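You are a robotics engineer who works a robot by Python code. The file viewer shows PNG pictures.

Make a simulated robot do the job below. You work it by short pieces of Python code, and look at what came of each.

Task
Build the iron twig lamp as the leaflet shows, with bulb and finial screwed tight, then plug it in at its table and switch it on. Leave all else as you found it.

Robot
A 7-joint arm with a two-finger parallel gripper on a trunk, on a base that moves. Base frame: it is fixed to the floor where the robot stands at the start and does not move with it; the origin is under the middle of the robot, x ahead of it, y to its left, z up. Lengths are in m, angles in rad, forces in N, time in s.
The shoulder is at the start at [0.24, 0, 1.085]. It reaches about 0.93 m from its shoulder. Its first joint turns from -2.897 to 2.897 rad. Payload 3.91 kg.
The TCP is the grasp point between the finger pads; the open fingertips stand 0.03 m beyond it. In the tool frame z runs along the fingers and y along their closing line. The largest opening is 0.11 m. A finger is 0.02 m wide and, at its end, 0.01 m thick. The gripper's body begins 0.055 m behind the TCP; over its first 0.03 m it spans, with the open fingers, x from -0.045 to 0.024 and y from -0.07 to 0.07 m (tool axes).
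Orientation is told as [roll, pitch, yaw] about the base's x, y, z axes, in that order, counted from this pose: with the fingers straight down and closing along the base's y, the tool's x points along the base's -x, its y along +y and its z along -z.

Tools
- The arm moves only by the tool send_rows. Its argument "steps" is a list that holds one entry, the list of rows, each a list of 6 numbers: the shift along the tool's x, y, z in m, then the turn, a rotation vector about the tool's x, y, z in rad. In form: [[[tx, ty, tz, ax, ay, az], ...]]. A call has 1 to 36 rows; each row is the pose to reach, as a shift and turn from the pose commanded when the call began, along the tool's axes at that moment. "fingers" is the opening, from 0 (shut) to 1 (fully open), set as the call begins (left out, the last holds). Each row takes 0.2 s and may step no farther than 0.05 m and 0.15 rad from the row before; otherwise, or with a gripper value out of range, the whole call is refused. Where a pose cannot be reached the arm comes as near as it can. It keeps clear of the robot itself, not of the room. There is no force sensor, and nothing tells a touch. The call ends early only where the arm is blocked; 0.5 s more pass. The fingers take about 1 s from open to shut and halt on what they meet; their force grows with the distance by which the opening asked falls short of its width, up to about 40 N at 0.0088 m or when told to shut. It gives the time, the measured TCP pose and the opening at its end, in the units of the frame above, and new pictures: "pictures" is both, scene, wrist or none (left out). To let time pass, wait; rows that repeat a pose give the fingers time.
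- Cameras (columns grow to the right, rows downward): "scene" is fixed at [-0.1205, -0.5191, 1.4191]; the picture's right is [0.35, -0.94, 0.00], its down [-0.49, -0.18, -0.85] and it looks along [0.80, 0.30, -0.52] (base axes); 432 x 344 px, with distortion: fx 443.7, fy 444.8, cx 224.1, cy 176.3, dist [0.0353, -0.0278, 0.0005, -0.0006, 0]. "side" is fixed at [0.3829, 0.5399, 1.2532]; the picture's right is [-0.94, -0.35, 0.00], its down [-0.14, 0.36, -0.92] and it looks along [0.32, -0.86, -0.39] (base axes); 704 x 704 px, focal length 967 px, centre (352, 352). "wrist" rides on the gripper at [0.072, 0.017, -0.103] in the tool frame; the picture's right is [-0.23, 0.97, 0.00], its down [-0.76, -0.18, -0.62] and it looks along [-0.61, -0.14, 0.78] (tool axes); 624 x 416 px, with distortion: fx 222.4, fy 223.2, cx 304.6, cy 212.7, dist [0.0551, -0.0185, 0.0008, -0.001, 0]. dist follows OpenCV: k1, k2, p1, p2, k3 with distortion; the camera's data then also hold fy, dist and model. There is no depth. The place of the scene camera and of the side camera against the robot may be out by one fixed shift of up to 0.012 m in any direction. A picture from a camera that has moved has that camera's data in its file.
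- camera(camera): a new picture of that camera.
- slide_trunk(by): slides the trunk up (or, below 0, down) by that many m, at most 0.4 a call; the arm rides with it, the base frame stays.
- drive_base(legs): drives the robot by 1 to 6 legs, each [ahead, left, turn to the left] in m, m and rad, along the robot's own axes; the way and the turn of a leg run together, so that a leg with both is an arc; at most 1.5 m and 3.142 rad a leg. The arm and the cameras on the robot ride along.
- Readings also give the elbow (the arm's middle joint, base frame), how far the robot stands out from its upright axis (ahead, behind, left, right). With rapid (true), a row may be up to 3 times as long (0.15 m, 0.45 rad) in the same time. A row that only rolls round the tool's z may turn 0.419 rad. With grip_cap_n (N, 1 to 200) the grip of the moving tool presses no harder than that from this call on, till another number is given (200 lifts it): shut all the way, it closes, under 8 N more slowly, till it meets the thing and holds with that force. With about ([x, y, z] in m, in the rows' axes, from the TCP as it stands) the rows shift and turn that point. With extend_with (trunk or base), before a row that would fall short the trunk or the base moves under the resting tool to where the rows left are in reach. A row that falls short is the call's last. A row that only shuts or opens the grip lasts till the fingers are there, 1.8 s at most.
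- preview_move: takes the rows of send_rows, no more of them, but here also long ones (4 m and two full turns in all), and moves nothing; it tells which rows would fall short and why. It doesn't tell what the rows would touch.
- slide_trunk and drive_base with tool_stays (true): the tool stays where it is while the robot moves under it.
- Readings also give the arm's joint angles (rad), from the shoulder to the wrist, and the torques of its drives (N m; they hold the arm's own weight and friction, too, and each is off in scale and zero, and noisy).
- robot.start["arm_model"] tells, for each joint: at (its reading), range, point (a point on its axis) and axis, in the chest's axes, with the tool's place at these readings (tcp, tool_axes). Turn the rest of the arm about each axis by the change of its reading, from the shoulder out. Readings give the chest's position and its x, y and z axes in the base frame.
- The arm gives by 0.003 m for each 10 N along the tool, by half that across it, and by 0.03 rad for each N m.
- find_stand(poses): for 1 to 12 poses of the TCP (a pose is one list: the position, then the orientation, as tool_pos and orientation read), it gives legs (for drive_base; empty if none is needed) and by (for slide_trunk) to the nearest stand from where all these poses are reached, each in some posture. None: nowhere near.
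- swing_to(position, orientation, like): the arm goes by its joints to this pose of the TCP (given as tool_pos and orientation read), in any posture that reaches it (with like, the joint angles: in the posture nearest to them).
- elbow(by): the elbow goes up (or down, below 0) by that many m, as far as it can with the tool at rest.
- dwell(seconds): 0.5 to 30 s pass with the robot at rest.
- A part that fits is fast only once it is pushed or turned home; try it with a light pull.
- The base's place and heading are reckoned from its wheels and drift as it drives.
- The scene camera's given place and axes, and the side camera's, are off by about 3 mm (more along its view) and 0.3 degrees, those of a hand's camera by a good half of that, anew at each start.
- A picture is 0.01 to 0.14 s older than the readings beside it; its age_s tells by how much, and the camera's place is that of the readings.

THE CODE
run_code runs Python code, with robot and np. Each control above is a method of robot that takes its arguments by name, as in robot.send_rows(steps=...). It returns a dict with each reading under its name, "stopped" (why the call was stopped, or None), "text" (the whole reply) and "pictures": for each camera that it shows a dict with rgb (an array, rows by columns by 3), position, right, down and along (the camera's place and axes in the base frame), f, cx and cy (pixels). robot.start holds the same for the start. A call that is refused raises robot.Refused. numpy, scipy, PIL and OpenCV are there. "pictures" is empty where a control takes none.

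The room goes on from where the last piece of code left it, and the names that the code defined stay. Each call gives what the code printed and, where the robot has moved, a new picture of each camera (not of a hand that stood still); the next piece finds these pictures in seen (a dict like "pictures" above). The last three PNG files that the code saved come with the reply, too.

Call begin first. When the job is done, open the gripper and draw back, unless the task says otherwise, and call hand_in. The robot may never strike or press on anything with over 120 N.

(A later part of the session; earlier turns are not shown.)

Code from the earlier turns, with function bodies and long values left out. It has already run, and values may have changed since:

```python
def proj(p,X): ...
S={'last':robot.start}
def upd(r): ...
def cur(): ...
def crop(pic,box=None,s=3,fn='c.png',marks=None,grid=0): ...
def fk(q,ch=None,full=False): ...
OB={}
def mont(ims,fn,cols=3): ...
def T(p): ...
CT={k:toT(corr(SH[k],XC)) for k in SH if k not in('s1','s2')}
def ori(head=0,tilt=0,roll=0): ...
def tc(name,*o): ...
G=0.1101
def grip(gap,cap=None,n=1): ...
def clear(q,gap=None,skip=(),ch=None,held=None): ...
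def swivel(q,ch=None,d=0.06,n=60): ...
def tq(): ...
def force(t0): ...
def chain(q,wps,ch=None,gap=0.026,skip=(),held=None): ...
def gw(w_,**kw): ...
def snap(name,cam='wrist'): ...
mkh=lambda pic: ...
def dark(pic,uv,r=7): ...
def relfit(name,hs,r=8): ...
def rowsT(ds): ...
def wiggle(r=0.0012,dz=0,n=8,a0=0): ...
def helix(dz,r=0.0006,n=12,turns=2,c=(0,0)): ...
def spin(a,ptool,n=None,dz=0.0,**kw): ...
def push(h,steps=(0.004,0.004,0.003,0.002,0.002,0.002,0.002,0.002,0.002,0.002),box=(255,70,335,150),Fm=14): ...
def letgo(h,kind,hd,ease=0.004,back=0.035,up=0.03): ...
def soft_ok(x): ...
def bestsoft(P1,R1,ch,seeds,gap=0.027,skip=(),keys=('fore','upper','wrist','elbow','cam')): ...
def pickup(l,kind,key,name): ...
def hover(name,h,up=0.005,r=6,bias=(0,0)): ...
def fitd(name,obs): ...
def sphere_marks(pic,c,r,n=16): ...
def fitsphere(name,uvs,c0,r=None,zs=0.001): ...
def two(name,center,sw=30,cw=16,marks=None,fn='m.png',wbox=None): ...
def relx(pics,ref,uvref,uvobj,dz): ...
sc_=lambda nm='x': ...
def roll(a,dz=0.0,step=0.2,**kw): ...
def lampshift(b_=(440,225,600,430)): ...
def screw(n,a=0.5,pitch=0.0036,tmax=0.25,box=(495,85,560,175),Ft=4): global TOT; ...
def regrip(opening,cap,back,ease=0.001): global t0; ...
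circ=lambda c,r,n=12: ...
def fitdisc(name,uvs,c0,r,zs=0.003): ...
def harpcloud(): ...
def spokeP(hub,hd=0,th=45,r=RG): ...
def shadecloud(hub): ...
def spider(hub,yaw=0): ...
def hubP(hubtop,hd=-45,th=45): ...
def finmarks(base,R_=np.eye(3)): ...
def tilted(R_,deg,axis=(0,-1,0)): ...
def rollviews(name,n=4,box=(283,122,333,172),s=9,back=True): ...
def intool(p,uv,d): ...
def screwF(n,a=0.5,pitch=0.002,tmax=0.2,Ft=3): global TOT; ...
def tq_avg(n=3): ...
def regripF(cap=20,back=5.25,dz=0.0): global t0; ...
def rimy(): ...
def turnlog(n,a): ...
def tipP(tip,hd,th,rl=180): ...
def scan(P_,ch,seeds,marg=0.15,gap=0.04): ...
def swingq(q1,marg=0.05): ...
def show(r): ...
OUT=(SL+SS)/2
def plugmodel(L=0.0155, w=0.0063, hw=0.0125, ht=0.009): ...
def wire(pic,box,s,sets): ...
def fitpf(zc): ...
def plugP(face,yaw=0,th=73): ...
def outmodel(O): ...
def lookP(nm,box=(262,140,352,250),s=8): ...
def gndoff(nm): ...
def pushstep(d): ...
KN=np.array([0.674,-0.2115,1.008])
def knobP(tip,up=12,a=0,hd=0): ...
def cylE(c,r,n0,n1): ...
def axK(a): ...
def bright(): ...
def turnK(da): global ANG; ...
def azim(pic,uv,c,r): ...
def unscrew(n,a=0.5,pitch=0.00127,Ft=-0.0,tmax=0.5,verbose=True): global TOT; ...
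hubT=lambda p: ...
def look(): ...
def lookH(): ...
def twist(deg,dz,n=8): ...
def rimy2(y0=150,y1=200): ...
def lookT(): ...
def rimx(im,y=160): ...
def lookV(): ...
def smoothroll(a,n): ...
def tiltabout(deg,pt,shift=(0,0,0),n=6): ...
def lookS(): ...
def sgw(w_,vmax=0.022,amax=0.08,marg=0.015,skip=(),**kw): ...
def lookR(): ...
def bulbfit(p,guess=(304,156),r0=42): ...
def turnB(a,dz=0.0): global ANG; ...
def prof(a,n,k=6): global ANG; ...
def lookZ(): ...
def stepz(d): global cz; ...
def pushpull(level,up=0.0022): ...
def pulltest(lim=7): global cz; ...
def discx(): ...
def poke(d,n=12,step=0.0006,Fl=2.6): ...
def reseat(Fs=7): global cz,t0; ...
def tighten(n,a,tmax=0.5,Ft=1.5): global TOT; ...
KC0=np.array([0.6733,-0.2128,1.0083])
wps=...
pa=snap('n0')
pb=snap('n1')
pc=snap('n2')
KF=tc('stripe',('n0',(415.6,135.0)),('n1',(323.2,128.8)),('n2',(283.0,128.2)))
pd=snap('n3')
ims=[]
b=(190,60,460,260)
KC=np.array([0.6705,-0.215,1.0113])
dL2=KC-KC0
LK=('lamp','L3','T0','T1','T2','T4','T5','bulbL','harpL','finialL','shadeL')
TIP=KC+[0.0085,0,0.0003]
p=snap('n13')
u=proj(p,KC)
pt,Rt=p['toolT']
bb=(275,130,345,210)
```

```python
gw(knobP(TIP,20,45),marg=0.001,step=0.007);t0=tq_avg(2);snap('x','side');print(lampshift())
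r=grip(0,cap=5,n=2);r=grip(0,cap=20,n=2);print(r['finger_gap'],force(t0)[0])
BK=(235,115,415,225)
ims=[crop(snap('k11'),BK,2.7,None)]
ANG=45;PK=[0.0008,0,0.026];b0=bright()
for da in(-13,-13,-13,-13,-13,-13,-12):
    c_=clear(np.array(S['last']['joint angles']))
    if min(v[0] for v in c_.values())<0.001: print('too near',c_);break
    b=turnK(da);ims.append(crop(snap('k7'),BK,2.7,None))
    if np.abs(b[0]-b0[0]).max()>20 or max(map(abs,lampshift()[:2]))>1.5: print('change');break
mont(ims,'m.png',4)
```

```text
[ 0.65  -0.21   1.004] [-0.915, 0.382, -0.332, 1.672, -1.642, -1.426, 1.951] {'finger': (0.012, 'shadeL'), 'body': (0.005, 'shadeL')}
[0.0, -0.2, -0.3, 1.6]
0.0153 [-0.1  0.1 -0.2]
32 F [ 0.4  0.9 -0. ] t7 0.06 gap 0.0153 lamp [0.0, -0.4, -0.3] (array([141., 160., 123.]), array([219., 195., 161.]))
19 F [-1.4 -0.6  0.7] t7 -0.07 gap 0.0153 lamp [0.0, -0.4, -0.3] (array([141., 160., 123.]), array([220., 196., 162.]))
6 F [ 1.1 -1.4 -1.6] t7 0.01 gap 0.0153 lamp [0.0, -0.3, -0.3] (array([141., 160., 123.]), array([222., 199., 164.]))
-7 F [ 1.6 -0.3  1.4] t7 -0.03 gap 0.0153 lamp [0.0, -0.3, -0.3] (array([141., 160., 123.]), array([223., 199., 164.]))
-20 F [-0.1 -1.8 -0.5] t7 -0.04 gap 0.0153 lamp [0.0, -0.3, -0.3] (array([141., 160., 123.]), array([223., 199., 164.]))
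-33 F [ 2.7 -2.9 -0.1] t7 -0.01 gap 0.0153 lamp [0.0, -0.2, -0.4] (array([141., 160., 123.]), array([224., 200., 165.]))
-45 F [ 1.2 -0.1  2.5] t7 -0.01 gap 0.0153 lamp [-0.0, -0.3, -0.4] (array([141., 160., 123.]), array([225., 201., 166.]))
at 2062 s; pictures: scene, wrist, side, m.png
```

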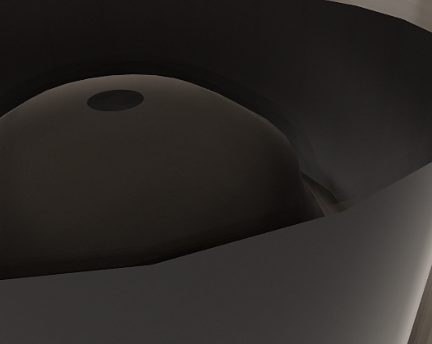

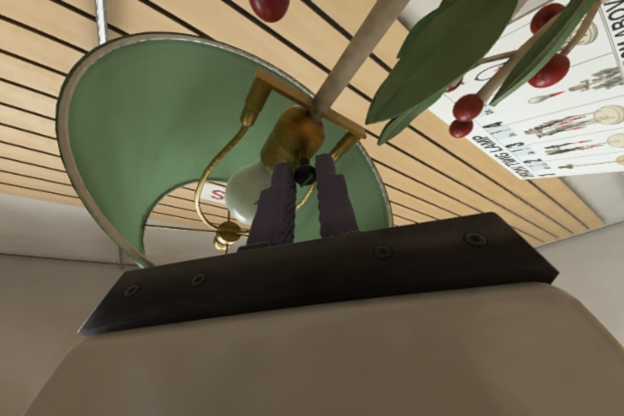

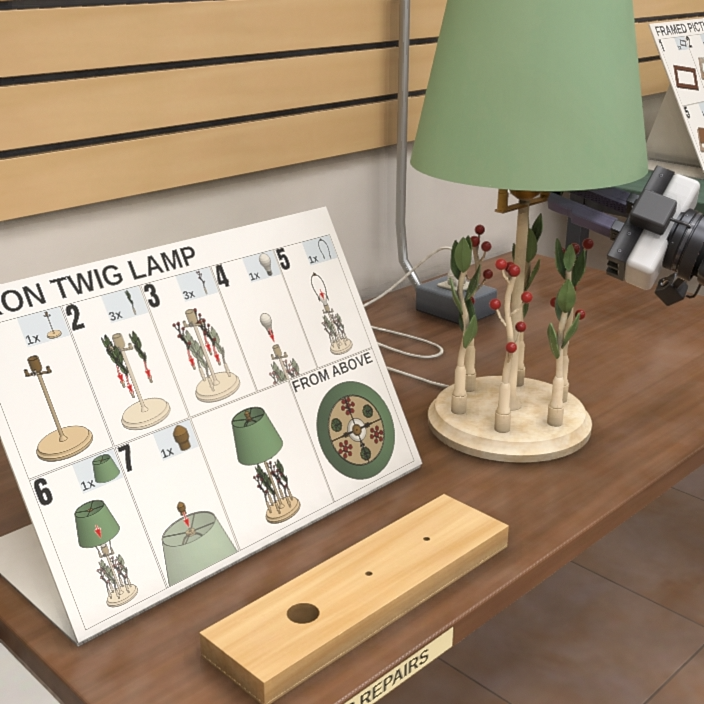

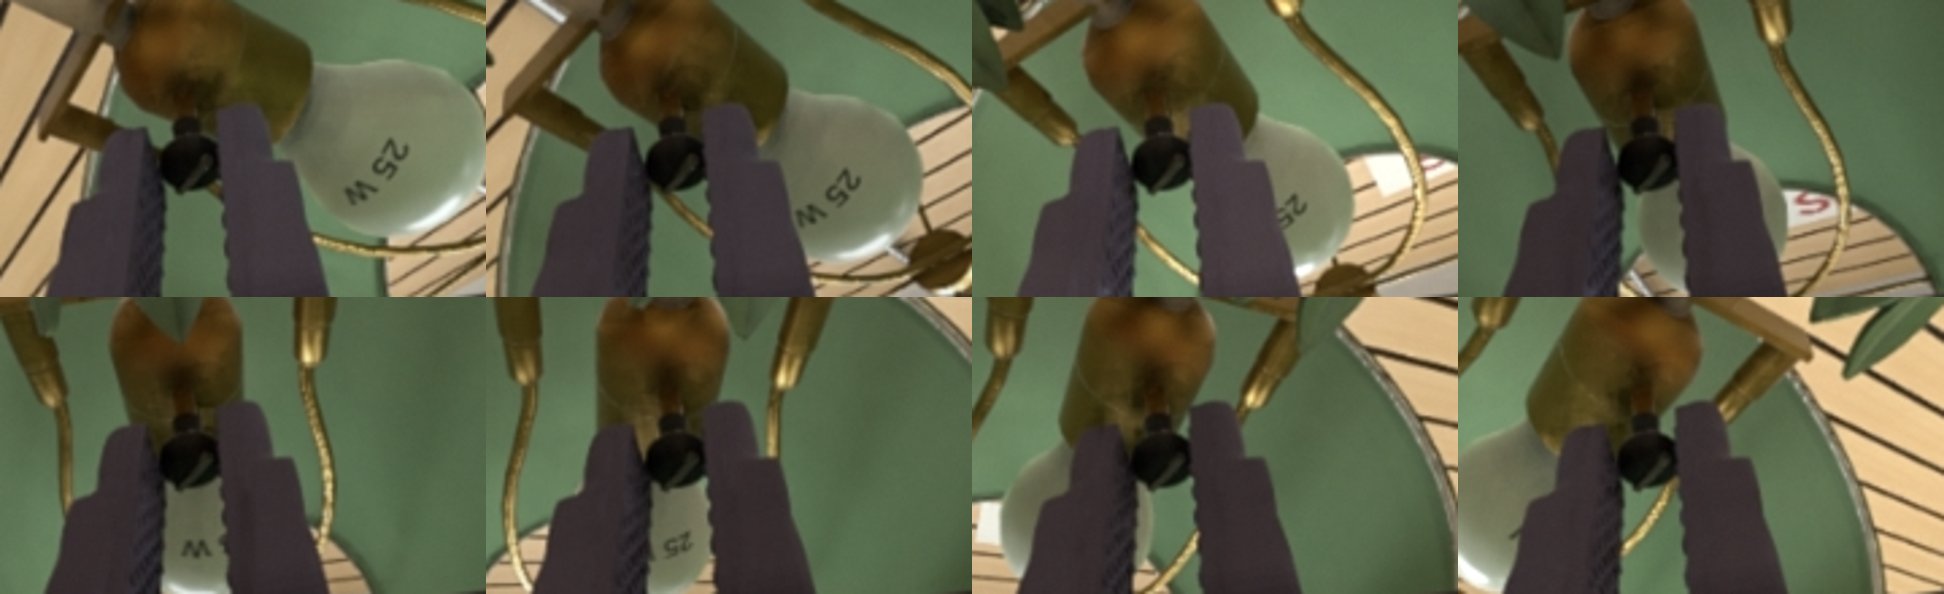

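```python
grip(0.026,cap=10,n=2)
gw(knobP(TIP-axK(-20)*0.004,20,-20),marg=0.001,step=0.007);gw(knobP(TIP,20,15),marg=0.001,step=0.007);t0=tq_avg(2)
BZ=(283,150,328,195)
ims=[crop(snap('k11'),BZ,7,None)]
r=grip(0,cap=5,n=2);r=grip(0,cap=20,n=2);print(r['finger_gap'],force(t0)[0]);ims.append(crop(snap('k11'),BZ,7,None))
ANG=15
for da in(-8,-8,-8,-8):
    b=turnK(da);ims.append(crop(snap('k7'),BZ,7,None))
    if np.abs(b[0]-b0[0]).max()>20 or max(map(abs,lampshift()[:2]))>1.5: print('change');break
from PIL import ImageEnhance
mont([ImageEnhance.Brightness(i).enhance(2.2) for i in ims],'m.png',6)
```

```text
[ 0.648 -0.219  1.001] [-0.78, 0.159, -0.36, 1.918, -1.571, -0.96, 0.817] {'finger': (0.015, 'lamp'), 'body': (0.012, 'shadeL')}
[ 0.649 -0.213  1.001] [-0.834, 0.286, -0.38, 1.751, -1.679, -1.241, 1.484] {'finger': (0.014, 'lamp'), 'body': (0.011, 'shadeL')}
0.0153 [ 0.3 -0.3 -0.2]
7 F [-0.   0.4  0.4] t7 -0.08 gap 0.0154 lamp [0.0, -0.3, -0.3] (array([141., 160., 123.]), array([222., 199., 164.]))
-1 F [ 0.1 -0.   0.4] t7 0.02 gap 0.0154 lamp [0.0, -0.3, -0.3] (array([141., 160., 123.]), array([223., 199., 164.]))
-9 F [ 0.1 -2.1 -1.4] t7 -0.14 gap 0.0156 lamp [0.0, -0.3, -0.4] (array([141., 160., 123.]), array([223., 199., 164.]))
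-17 F [ 0.6 -2.3  1.3] t7 -0.15 gap 0.0149 lamp [-0.0, -0.3, -0.4] (array([141., 160., 123.]), array([223., 199., 164.]))
at 2073 s; pictures: scene, wrist, side, m.png
```

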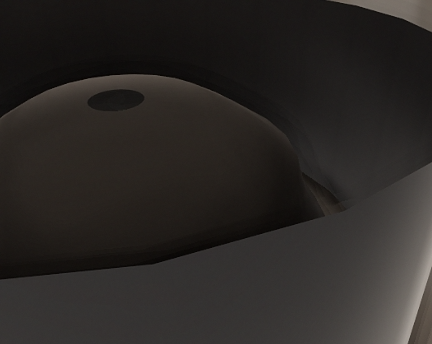

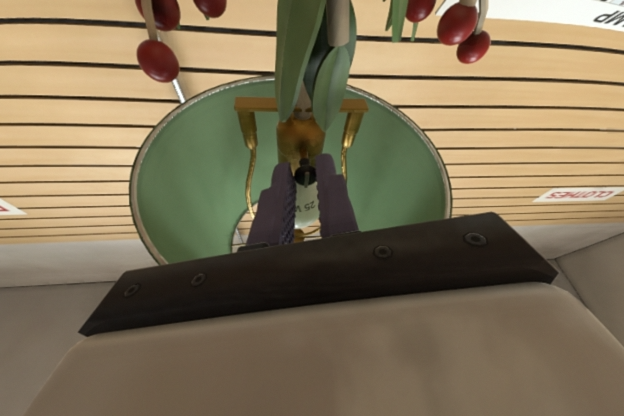

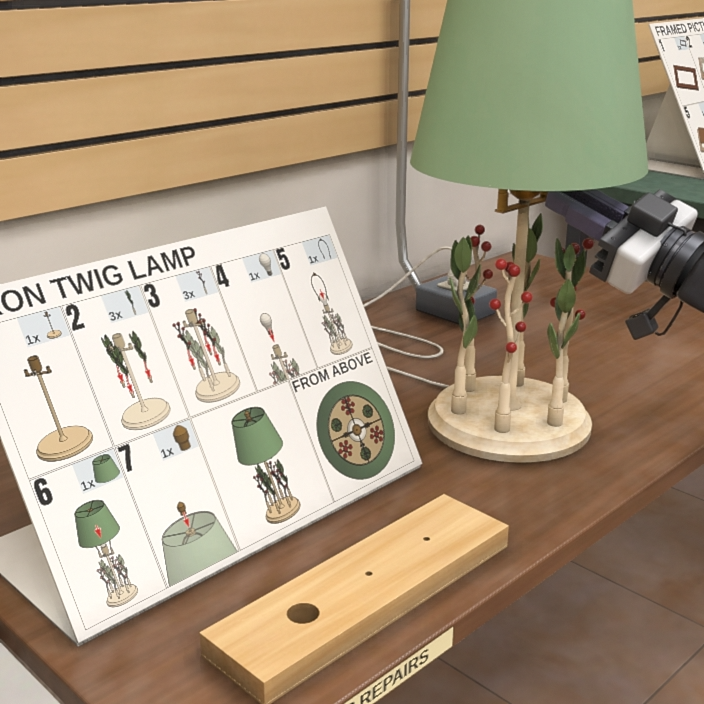

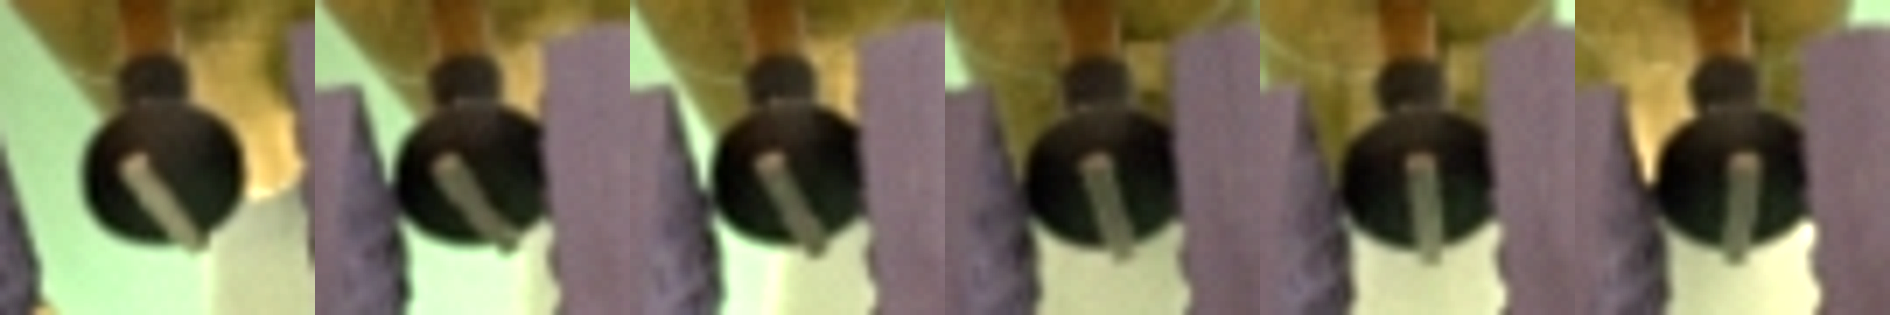

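```python
grip(0.026,cap=10,n=2)
gw(knobP(TIP-axK(-10)*0.025,20,-10),marg=0.002,step=0.008);gw(knobP(TIP-axK(0)*0.06,20,0),marg=0.008)
p=snap('koff');i0=crop(p,(235,95,395,215),5,None)
gw(knobP(KN+[-0.11,-0.03,-0.035],12,0,5),marg=0.02)
gw(([0.56,-0.35,0.95],ori(10,98,0)),marg=0.03);gw(([0.70,-0.48,1.0],ori(0,95,0)),marg=0.03)
gw(([0.82,-0.54,0.98],ori(0,75,0)),marg=0.03)
i0.save('m.png')
q0=np.array(S['last']['joint angles']);print(q0,np.round(T(S['last']['elbow']),2))
for dj in(np.pi,-np.pi):
    q=q0.copy();q[6]+=dj
    if abs(q[6])>2.9: print('no',dj);continue
    Q=chain(q,[([0.88,-0.50,0.90],ori(0,60,180)),plugP(OUT+[-0.05,0,0.03]),plugP(OUT)],gap=0.045,skip=('plugIn',))
```

```text
[ 0.626 -0.218  0.993] [-0.803, 0.161, -0.403, 1.885, -1.66, -1.073, 1.035] {'finger': (0.028, 'L3')}
[ 0.596 -0.213  0.981] [-0.848, 0.161, -0.44, 1.848, -1.73, -1.206, 1.237] {'finger': (0.031, 'L3')}
[ 0.535 -0.245  0.968] [-0.892, -0.014, -0.487, 2.079, -1.634, -1.222, 1.114] {}
[ 0.558 -0.35   0.951] [-0.892, -0.353, -0.243, 2.361, -1.489, -0.906, 1.117] {}
[ 0.702 -0.48   0.999] [-0.656, -0.192, 0.098, 2.429, -0.853, -0.782, 0.651] {}
[ 0.82  -0.541  0.98 ] [-0.487, 0.162, 0.284, 2.222, -0.239, -1.073, 0.124] {}
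[-0.487  0.162  0.284  2.222 -0.239 -1.073  0.124] [ 0.35 -0.59  0.8 ]
no 3.141592653589793
no -3.141592653589793
at 2082 s; pictures: scene, wrist, side, m.png
```

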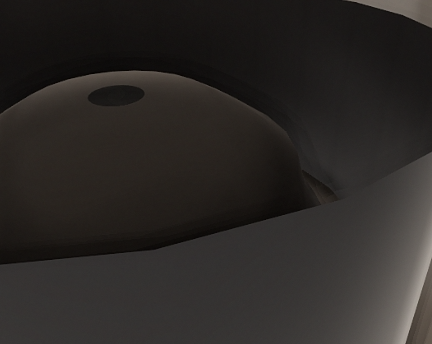

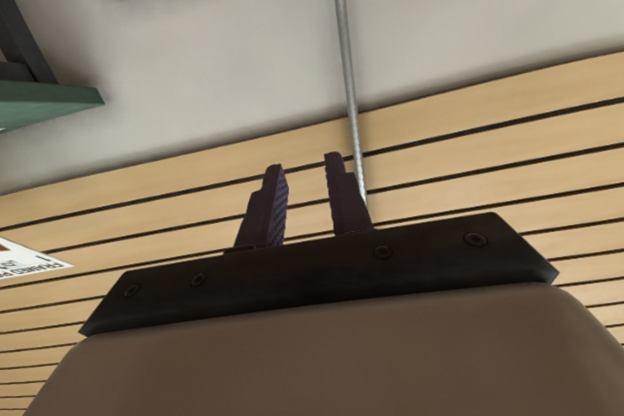

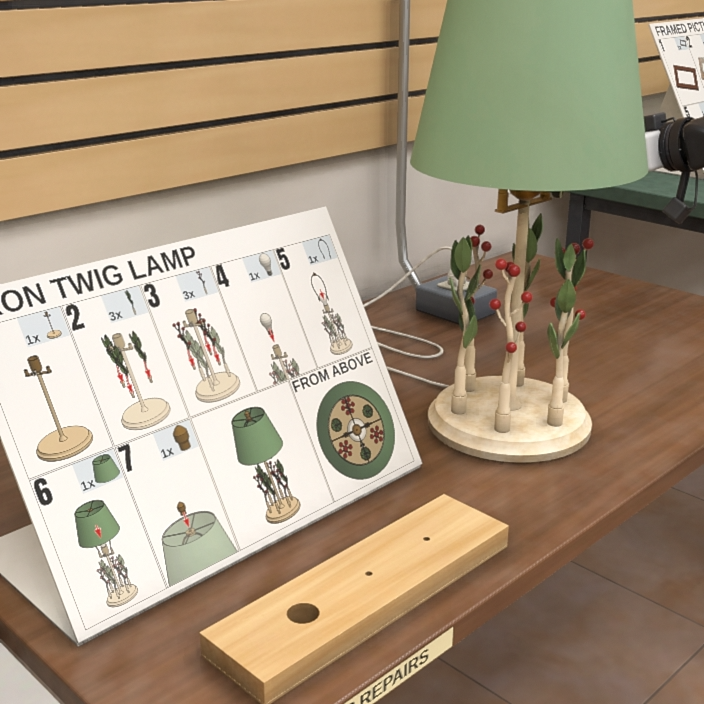

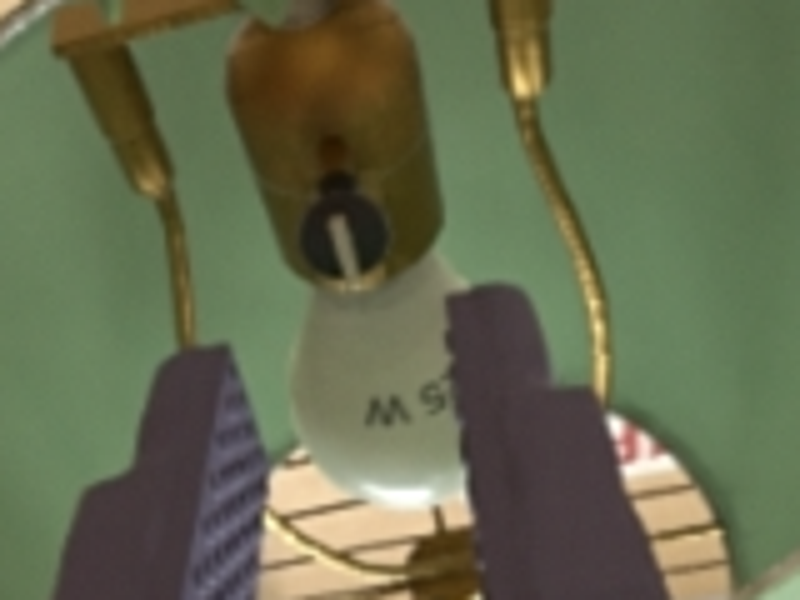

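```python
Qs=swivel(q0,None,0.12,50)
for x in Qs[::4]:
    c_=clear(x);print(np.round(x,2),np.round(T(fk(x,None,True)[2][3]),3),min((v[0],k,v[1]) for k,v in c_.items()) if c_ else None)
```

```text
[ 0.54  2.1  -2.32  2.22  0.14 -1.28  2.43] [ 0.555 -0.763  1.309] (0.132, 'body', 'shadeL')
[ 0.73  1.87 -2.1   2.22  0.07 -1.32  2.13] [ 0.547 -0.829  1.237] (0.132, 'body', 'shadeL')
[ 0.86  1.59 -1.92  2.22  0.   -1.33  1.82] [ 0.526 -0.871  1.143] (0.132, 'body', 'shadeL')
[ 0.94  1.29 -1.78  2.22 -0.08 -1.31  1.49] [ 0.495 -0.879  1.041] (0.132, 'body', 'shadeL')
[ 0.99  0.98 -1.64  2.22 -0.14 -1.28  1.17] [ 0.458 -0.85   0.945] (0.05, 'fore', 'table3')
[ 0.99  0.67 -1.48  2.22 -0.2  -1.23  0.85] [ 0.419 -0.79   0.867] (0.08, 'fore', 'table3')
[ 0.88  0.4  -1.25  2.22 -0.23 -1.17  0.56] [ 0.387 -0.715  0.82 ] (0.088, 'fore', 'table')
[ 0.63  0.25 -0.93  2.22 -0.24 -1.13  0.37] [ 0.37  -0.661  0.803] (0.09, 'fore', 'table')
[ 0.32  0.18 -0.59  2.22 -0.24 -1.11  0.28] [ 0.362 -0.632  0.799] (0.093, 'fore', 'table')
[ 0.    0.16 -0.24  2.22 -0.24 -1.09  0.21] [ 0.357 -0.612  0.797] (0.095, 'fore', 'table')
[-0.32  0.16  0.11  2.22 -0.24 -1.08  0.15] [ 0.353 -0.594  0.797] (0.098, 'fore', 'table')
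[-0.65  0.17  0.46  2.22 -0.24 -1.07  0.09] [ 0.349 -0.576  0.798] (0.1, 'fore', 'table')
[-0.96  0.22  0.81  2.22 -0.23 -1.05  0.01] [ 0.345 -0.551  0.801] (0.105, 'fore', 'table')
[-1.24  0.33  1.14  2.22 -0.22 -1.02 -0.14] [ 0.338 -0.507  0.811] (0.115, 'fore', 'table')
[-1.4   0.55  1.4   2.22 -0.19 -0.97 -0.42] [ 0.332 -0.434  0.844] (0.132, 'body', 'shadeL')
[-1.44  0.83  1.57  2.22 -0.13 -0.93 -0.76] [ 0.335 -0.361  0.905] (0.132, 'body', 'shadeL')
[-1.42  1.11  1.7   2.22 -0.05 -0.9  -1.11] [ 0.349 -0.308  0.984] (0.129, 'fore', 'shadeL')
[-1.36  1.39  1.82  2.22  0.04 -0.9  -1.47] [ 0.372 -0.282  1.073] (0.106, 'fore', 'shadeL')
[-1.28  1.65  1.96  2.22  0.12 -0.92 -1.83] [ 0.402 -0.285  1.164] (0.103, 'fore', 'shadeL')
[-1.15  1.9   2.12  2.22  0.18 -0.96 -2.17] [ 0.436 -0.317  1.248] (0.11, 'fore', 'shadeL')
[-0.96  2.12  2.34  2.22  0.22 -1.01 -2.49] [ 0.469 -0.371  1.314] (0.128, 'fore', 'shadeL')
at 2082 s; pictures: none, as the robot has not moved
```

```python
gw(([0.84,-0.54,1.06],ori(0,75,0)),marg=0.03)
show(roll(-2.6,step=0.3))
q0=np.array(S['last']['joint angles'])
Qs=swivel(q0,None,0.12,8)
for x in Qs[::2]:
    print(np.round(x,2),np.round(T(fk(x,None,True)[2][3]),3))
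```

```text
[ 0.839 -0.541  1.059] [-0.499, 0.389, 0.319, 2.215, -0.236, -1.264, 0.007] {}
None [-0.086, 0.382, -0.147, 2.211, -0.211, -1.306, -2.431] [ 0.841 -0.539  1.06 ] [ 0.432 -0.601  0.827]
[ 0.5   0.52 -0.82  2.21 -0.14 -1.36 -2.14] [ 0.453 -0.693  0.847]
[ 0.36  0.46 -0.66  2.21 -0.16 -1.34 -2.23] [ 0.446 -0.666  0.837]
[ 0.22  0.42 -0.49  2.21 -0.18 -1.33 -2.3 ] [ 0.441 -0.642  0.831]
[ 0.07  0.4  -0.32  2.21 -0.2  -1.32 -2.37] [ 0.436 -0.62   0.828]
[-0.09  0.38 -0.15  2.21 -0.21 -1.31 -2.43] [ 0.431 -0.6    0.826]
[-0.24  0.38  0.03  2.21 -0.22 -1.29 -2.49] [ 0.427 -0.581  0.826]
[-0.4   0.38  0.2   2.21 -0.24 -1.28 -2.55] [ 0.423 -0.562  0.826]
[-0.55  0.4   0.37  2.21 -0.25 -1.27 -2.61] [ 0.418 -0.541  0.829]
[-0.7   0.43  0.54  2.21 -0.26 -1.25 -2.68] [ 0.414 -0.519  0.833]
at 2086 s; pictures: scene, wrist, side
```

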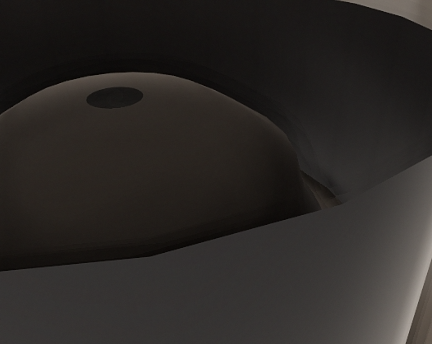

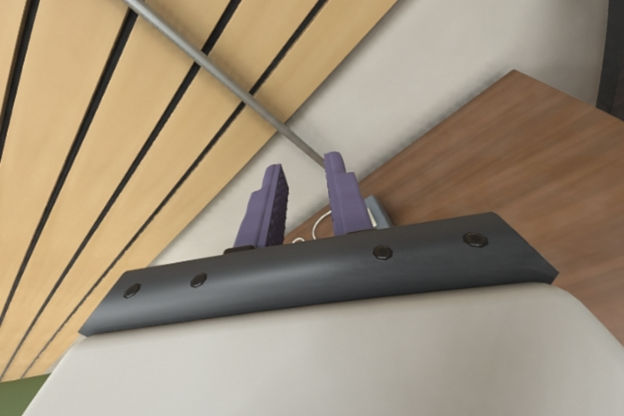

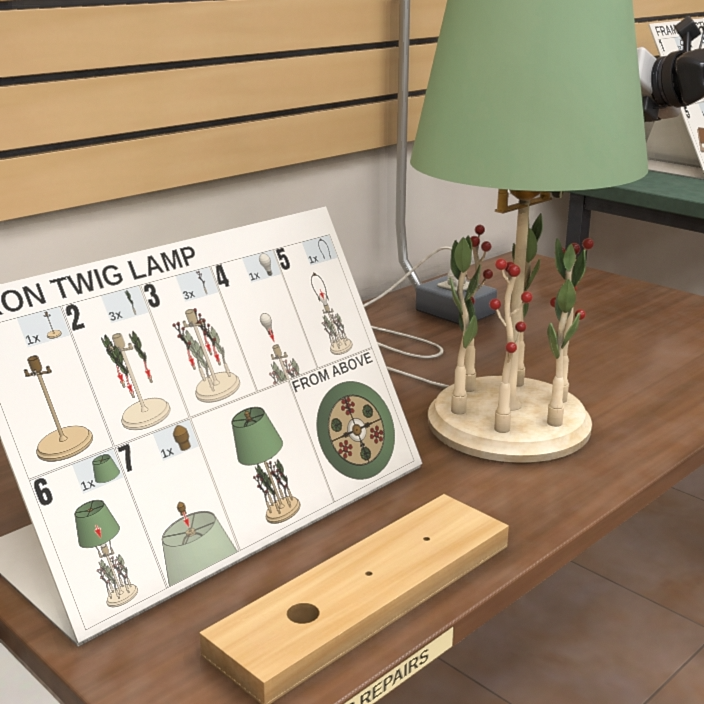

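```python
show(roll(-(np.pi-2.6),step=0.2))
if S['last']['joint angles'][2]<-0.3:
    show(upd(robot.elbow(by=0.1)))
    if T(S['last']['elbow'])[1]<-0.65: show(upd(robot.elbow(by=0.2)))
q0=np.array(S['last']['joint angles'])
wps=[([0.88,-0.50,0.90],ori(0,60,180)),plugP(OUT+[-0.05,0,0.03]),plugP(OUT)]
Q=chain(q0,wps,gap=0.045,skip=('plugIn',))
```

```text
None [0.012, 0.387, -0.253, 2.21, -0.199, -1.309, -2.941] [ 0.841 -0.539  1.06 ] [ 0.434 -0.614  0.825]
ok   [ 0.88 -0.5   0.9 ] [-0.03  0.32 -0.27  1.9  -0.22 -1.21 -2.84] elb [ 0.41 -0.61  0.82] {}
ok   [ 0.932 -0.471  0.816] [-0.08  0.3  -0.28  1.55 -0.51 -0.68 -2.55] elb [ 0.4  -0.6   0.81] {'finger': (0.034, 'box')}
ok   [ 0.982 -0.471  0.786] [-0.11  0.43 -0.26  1.28 -0.57 -0.55 -2.43] elb [ 0.45 -0.59  0.83] {'finger': (0.006, 'box'), 'body': (0.03, 'box')}
at 2087 s; pictures: scene, wrist, side
```

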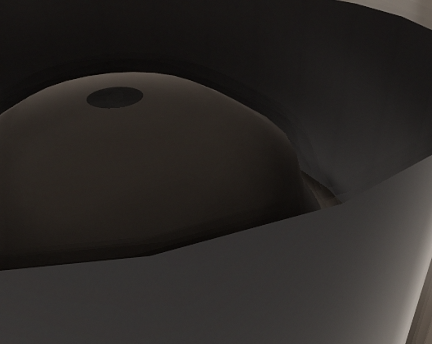

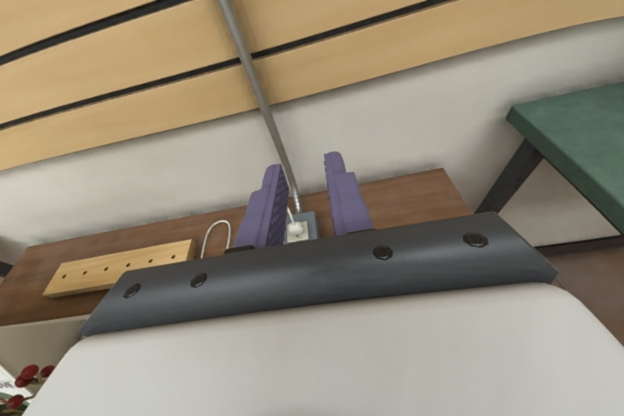

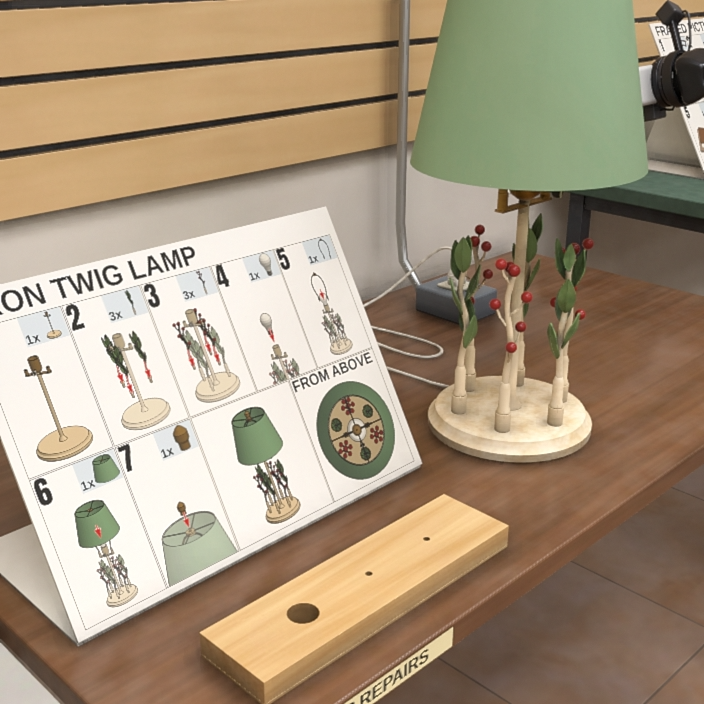

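```python
gw(([0.88,-0.50,0.95],ori(0,68,180)),marg=0.03,fingers=0.045/G)
show(upd(robot.elbow(by=0.03)))
if S['last']['joint angles'][2]<-0.4: show(upd(robot.elbow(by=0.25)))
q0=np.array(S['last']['joint angles'])
wps=[([0.90,-0.48,0.87],ori(0,65,180)),plugP(OUT+[-0.05,0,0.03]),plugP(OUT)]
Q=chain(q0,wps,gap=0.045,skip=('plugIn',))
```

```text
[ 0.878 -0.5    0.949] [-0.028, 0.323, -0.291, 1.977, -0.274, -1.152, -2.822] {}
None [0.56, 0.517, -1.035, 1.976, -0.192, -1.222, -2.506] [ 0.878 -0.5    0.948] [ 0.446 -0.7    0.843]
None [0.723, 1.436, -1.808, 1.976, 0.129, -1.251, -1.52] [ 0.878 -0.5    0.949] [ 0.553 -0.831  1.091]
ok   [ 0.9  -0.48  0.87] [ 0.62  1.33 -1.88  1.78  0.07 -1.17 -1.49] elb [ 0.57 -0.8   1.05] {}
ok   [ 0.932 -0.471  0.816] [ 0.54  1.21 -1.93  1.55 -0.21 -1.08 -1.33] elb [ 0.57 -0.76  1.01] {'finger': (0.034, 'box')}
ok   [ 0.982 -0.471  0.786] [ 0.42  1.18 -1.9   1.28 -0.24 -0.93 -1.28] elb [ 0.58 -0.72  1.  ] {'finger': (0.006, 'box'), 'body': (0.03, 'box')}
at 2092 s; pictures: scene, wrist, side
```

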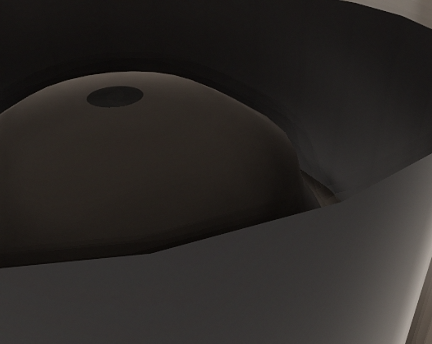

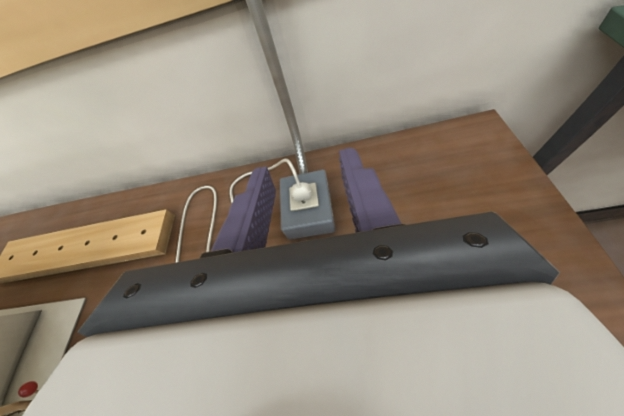

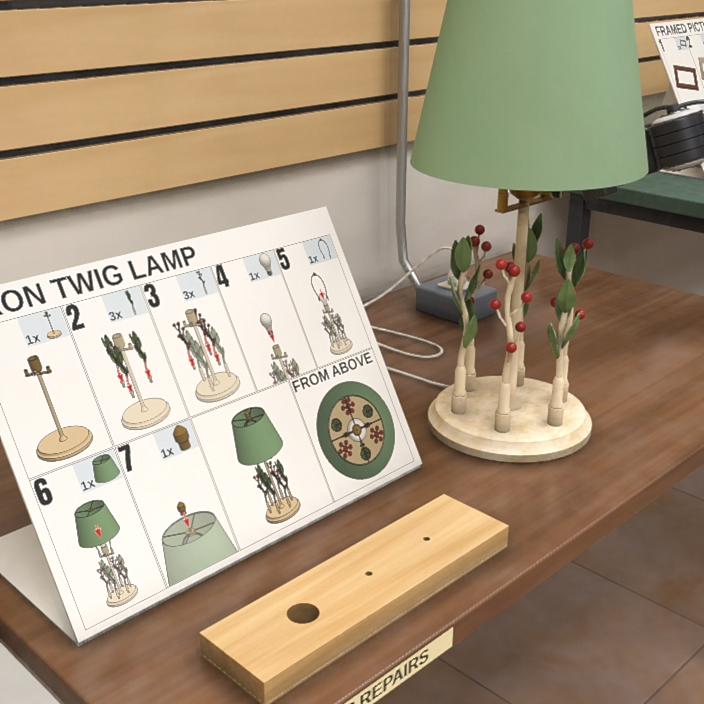

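```python
ims=[]
for i,w_ in enumerate([tipP(OUT+[-0.05,-0.035,0.055],35,55),tipP(OUT+[-0.055,0.012,0.055],-15,55),plugP(OUT+[-0.05,0,0.025])]):
    gw(w_,marg=0.012);upd(robot.dwell(seconds=0.5));p=snap('q%d'%i);u=proj(p,OUT)
    ims.append(wire(p,(u[0]-40,u[1]-45,u[0]+40,u[1]+35),8,[(outmodel(OUT),(255,0,0))]))
mont(ims,'m.png',3)
```

```text
[ 0.935 -0.521  0.841] [0.674, 1.62, -2.126, 1.545, 0.468, -0.185, -1.841] {}
[ 0.924 -0.45   0.839] [0.37, 1.349, -1.824, 1.508, 0.367, -1.335, -1.414] {}
[ 0.933 -0.471  0.811] [0.494, 1.299, -2.026, 1.545, -0.175, -1.096, -1.211] {'finger': (0.029, 'box')}
at 2098 s; pictures: scene, wrist, side, m.png
```

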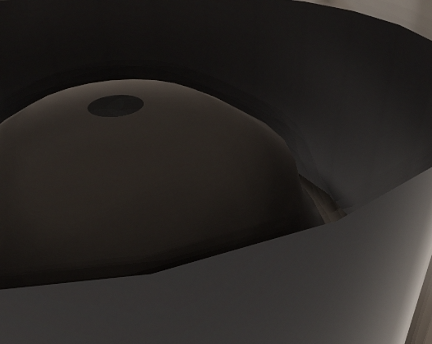

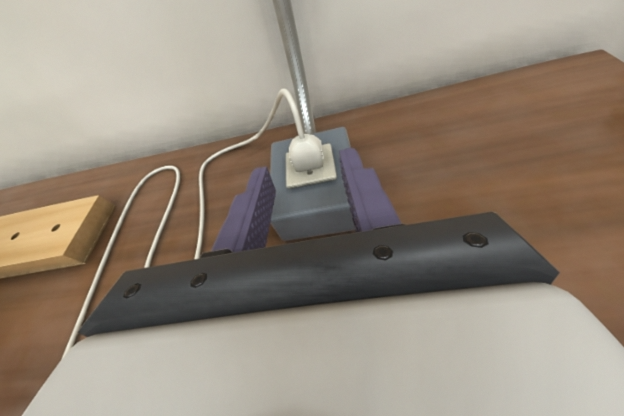

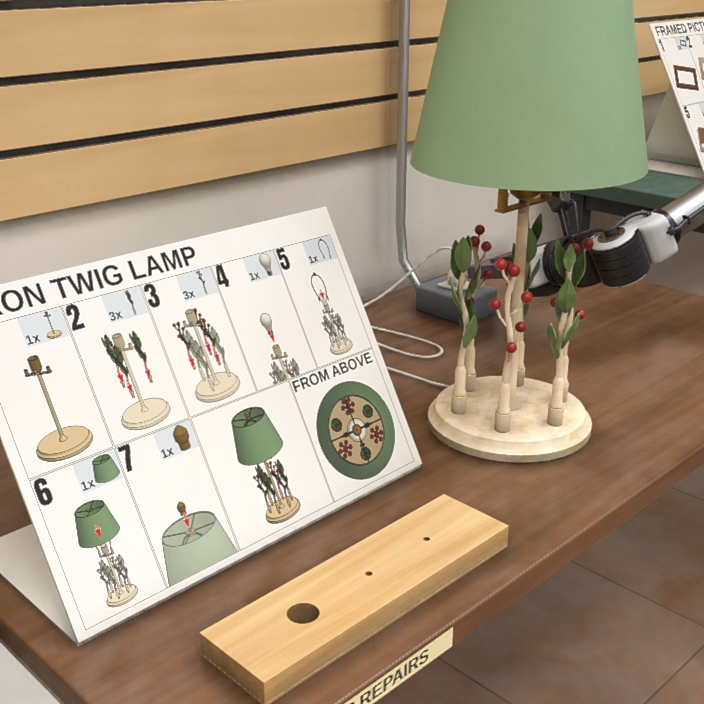

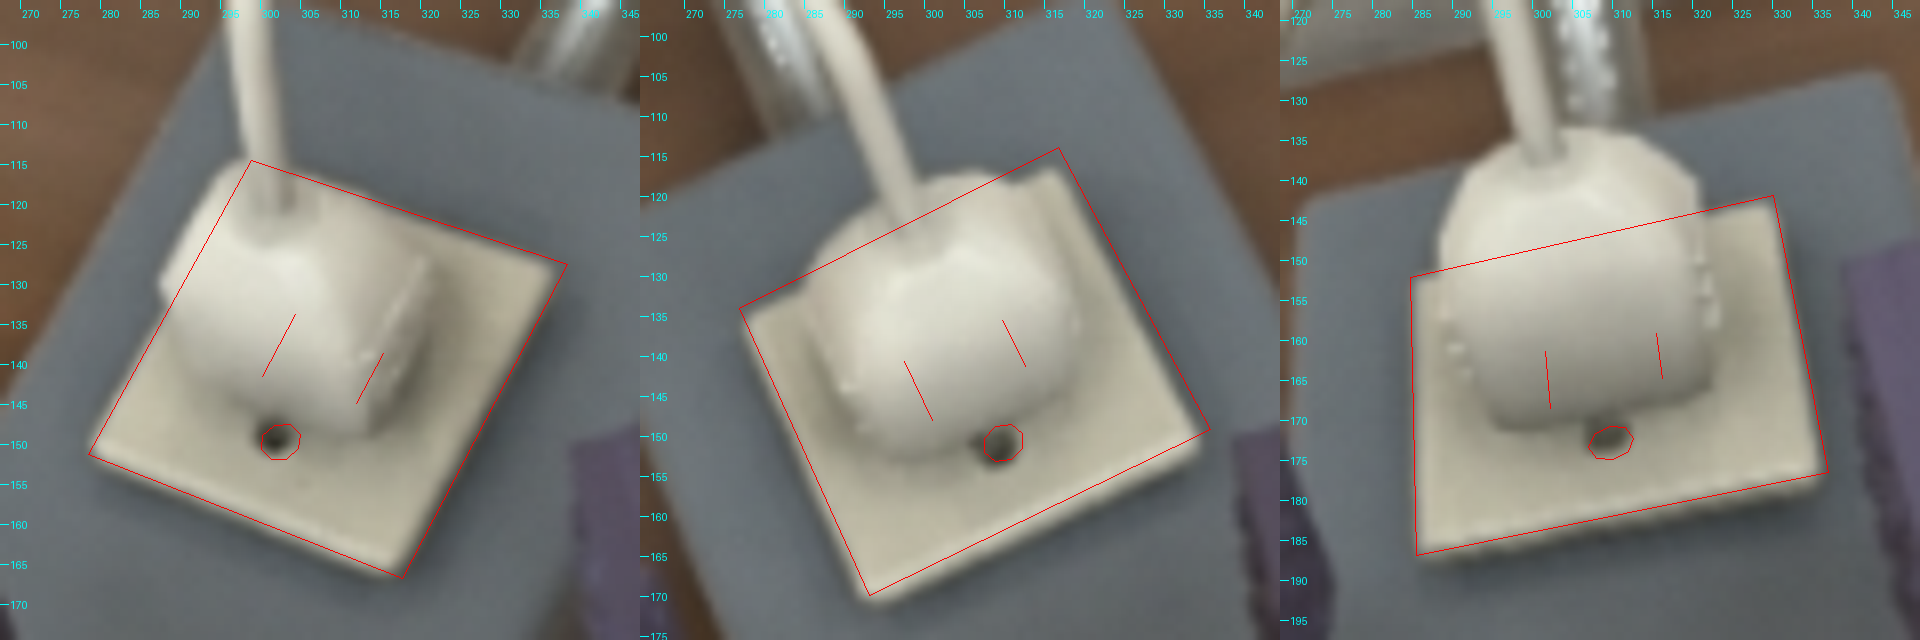

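```python
O2=OUT+[0,0.0006,0]
gw(plugP(O2+[-0.022,0,0.007]),marg=0.003,skip=('plugIn',),step=0.012);t0=tq_avg(2)
gw(plugP(O2+[0,0,0.0005]),marg=0.001,skip=('plugIn','box'),step=0.006);upd(robot.dwell(seconds=0.5));print(force(t0)[0])
snap('pa0');t0=tq_avg(2)
r=grip(0,cap=5,n=2);print(r['finger_gap'],force(t0)[0]);r=grip(0,cap=35,n=2);print(r['finger_gap'],force(t0)[0]);snap('pa1')
b=(270,140,345,230)
mont([crop(CT[k],b,8,None,None,5) for k in('in4','pa0','pa1')],'m.png',3)
```

```text
[ 0.96  -0.471  0.793] [0.435, 1.267, -2.014, 1.395, -0.188, -1.014, -1.189] {'finger': (0.011, 'box')}
[ 0.981 -0.469  0.785] [0.387, 1.258, -1.998, 1.286, -0.176, -0.951, -1.19] {}
[-0.8  0.2 -0.1]
0.0265 [ 0.1 -0.4 -0.1]
0.0259 [ 1.   0.2 -0.6]
at 2107 s; pictures: scene, wrist, side, m.png
```

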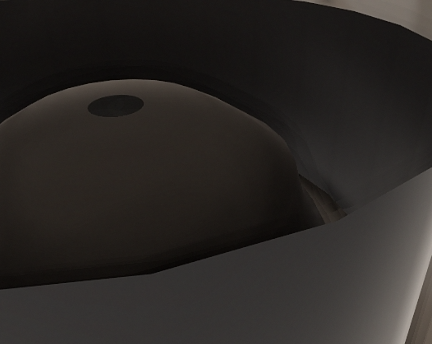

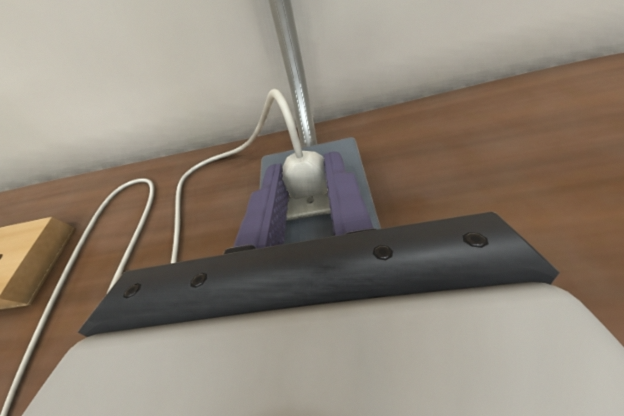

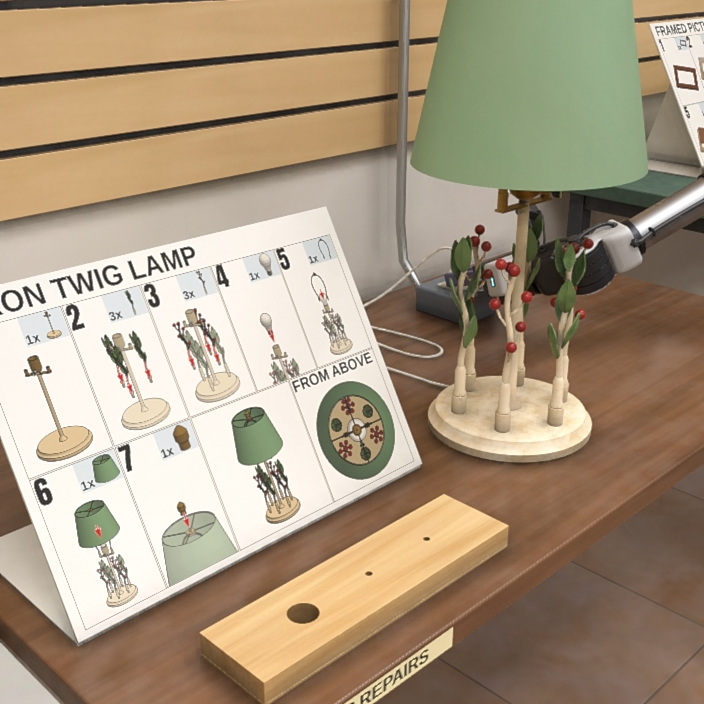

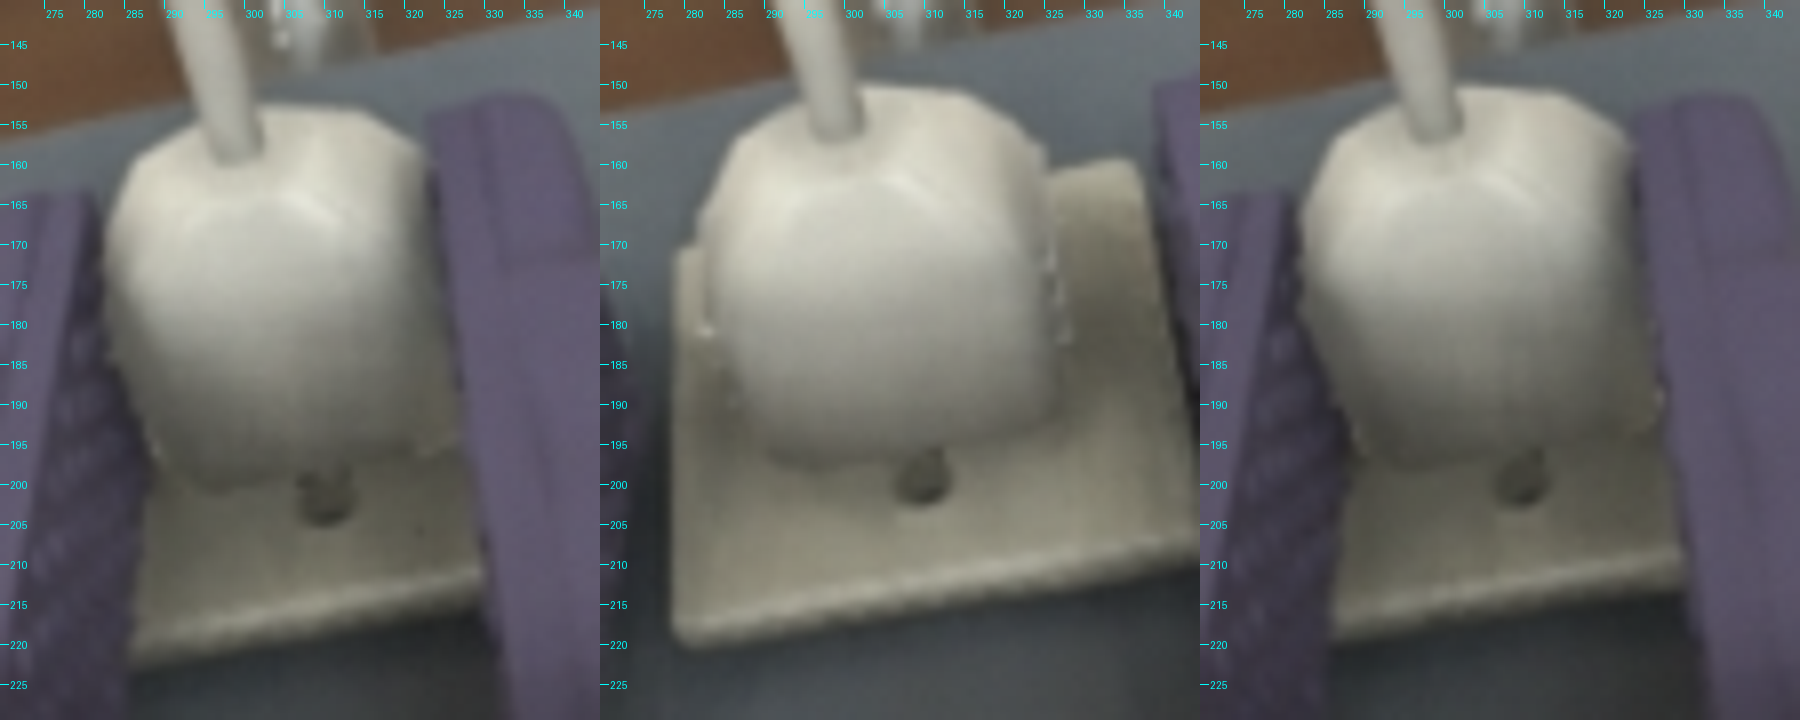

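```python
grip(0,cap=200,n=2);Z0=T(cur()[0]).copy();cz=0;ims=[];log=[]
for i in range(14):
    F=stepz(0.0015);p=snap('pu');log.append((round(cz*1e3,1),round(float(p['toolT'][0][2]-Z0[2])*1e3,1),F.tolist()))
    if i%2: ims.append(crop(p,(275,140,340,235),4.2,None,None,10))
    if F[2]<-35 or np.hypot(*F[:2])>12: break
for x in log: print(x)
print(S['last']['finger_gap'])
mont(ims,'m.png',7)
```

```text
(1.5, 0.6, [2.2, 0.8, -3.0])
(3.0, 0.7, [2.0, 0.5, -8.0])
(4.5, 0.6, [1.5, 0.3, -12.2])
(6.0, 7.4, [1.5, 0.6, -1.0])
(7.5, 8.3, [0.7, 0.4, -1.0])
(9.0, 8.5, [1.7, 0.5, -1.6])
(10.5, 11.7, [1.1, 0.5, -1.6])
(12.0, 12.9, [-1.1, -0.1, -0.2])
(13.5, 13.1, [1.1, 0.7, -1.6])
(15.0, 13.9, [-1.2, -0.0, -0.6])
(16.5, 17.2, [1.3, 0.5, -1.3])
(18.0, 18.0, [-0.2, 0.0, -0.9])
(19.5, 20.7, [1.1, 0.8, -2.1])
(21.0, 21.0, [1.2, 0.1, -1.9])
0.0258
at 2115 s; pictures: scene, wrist, side, m.png
```

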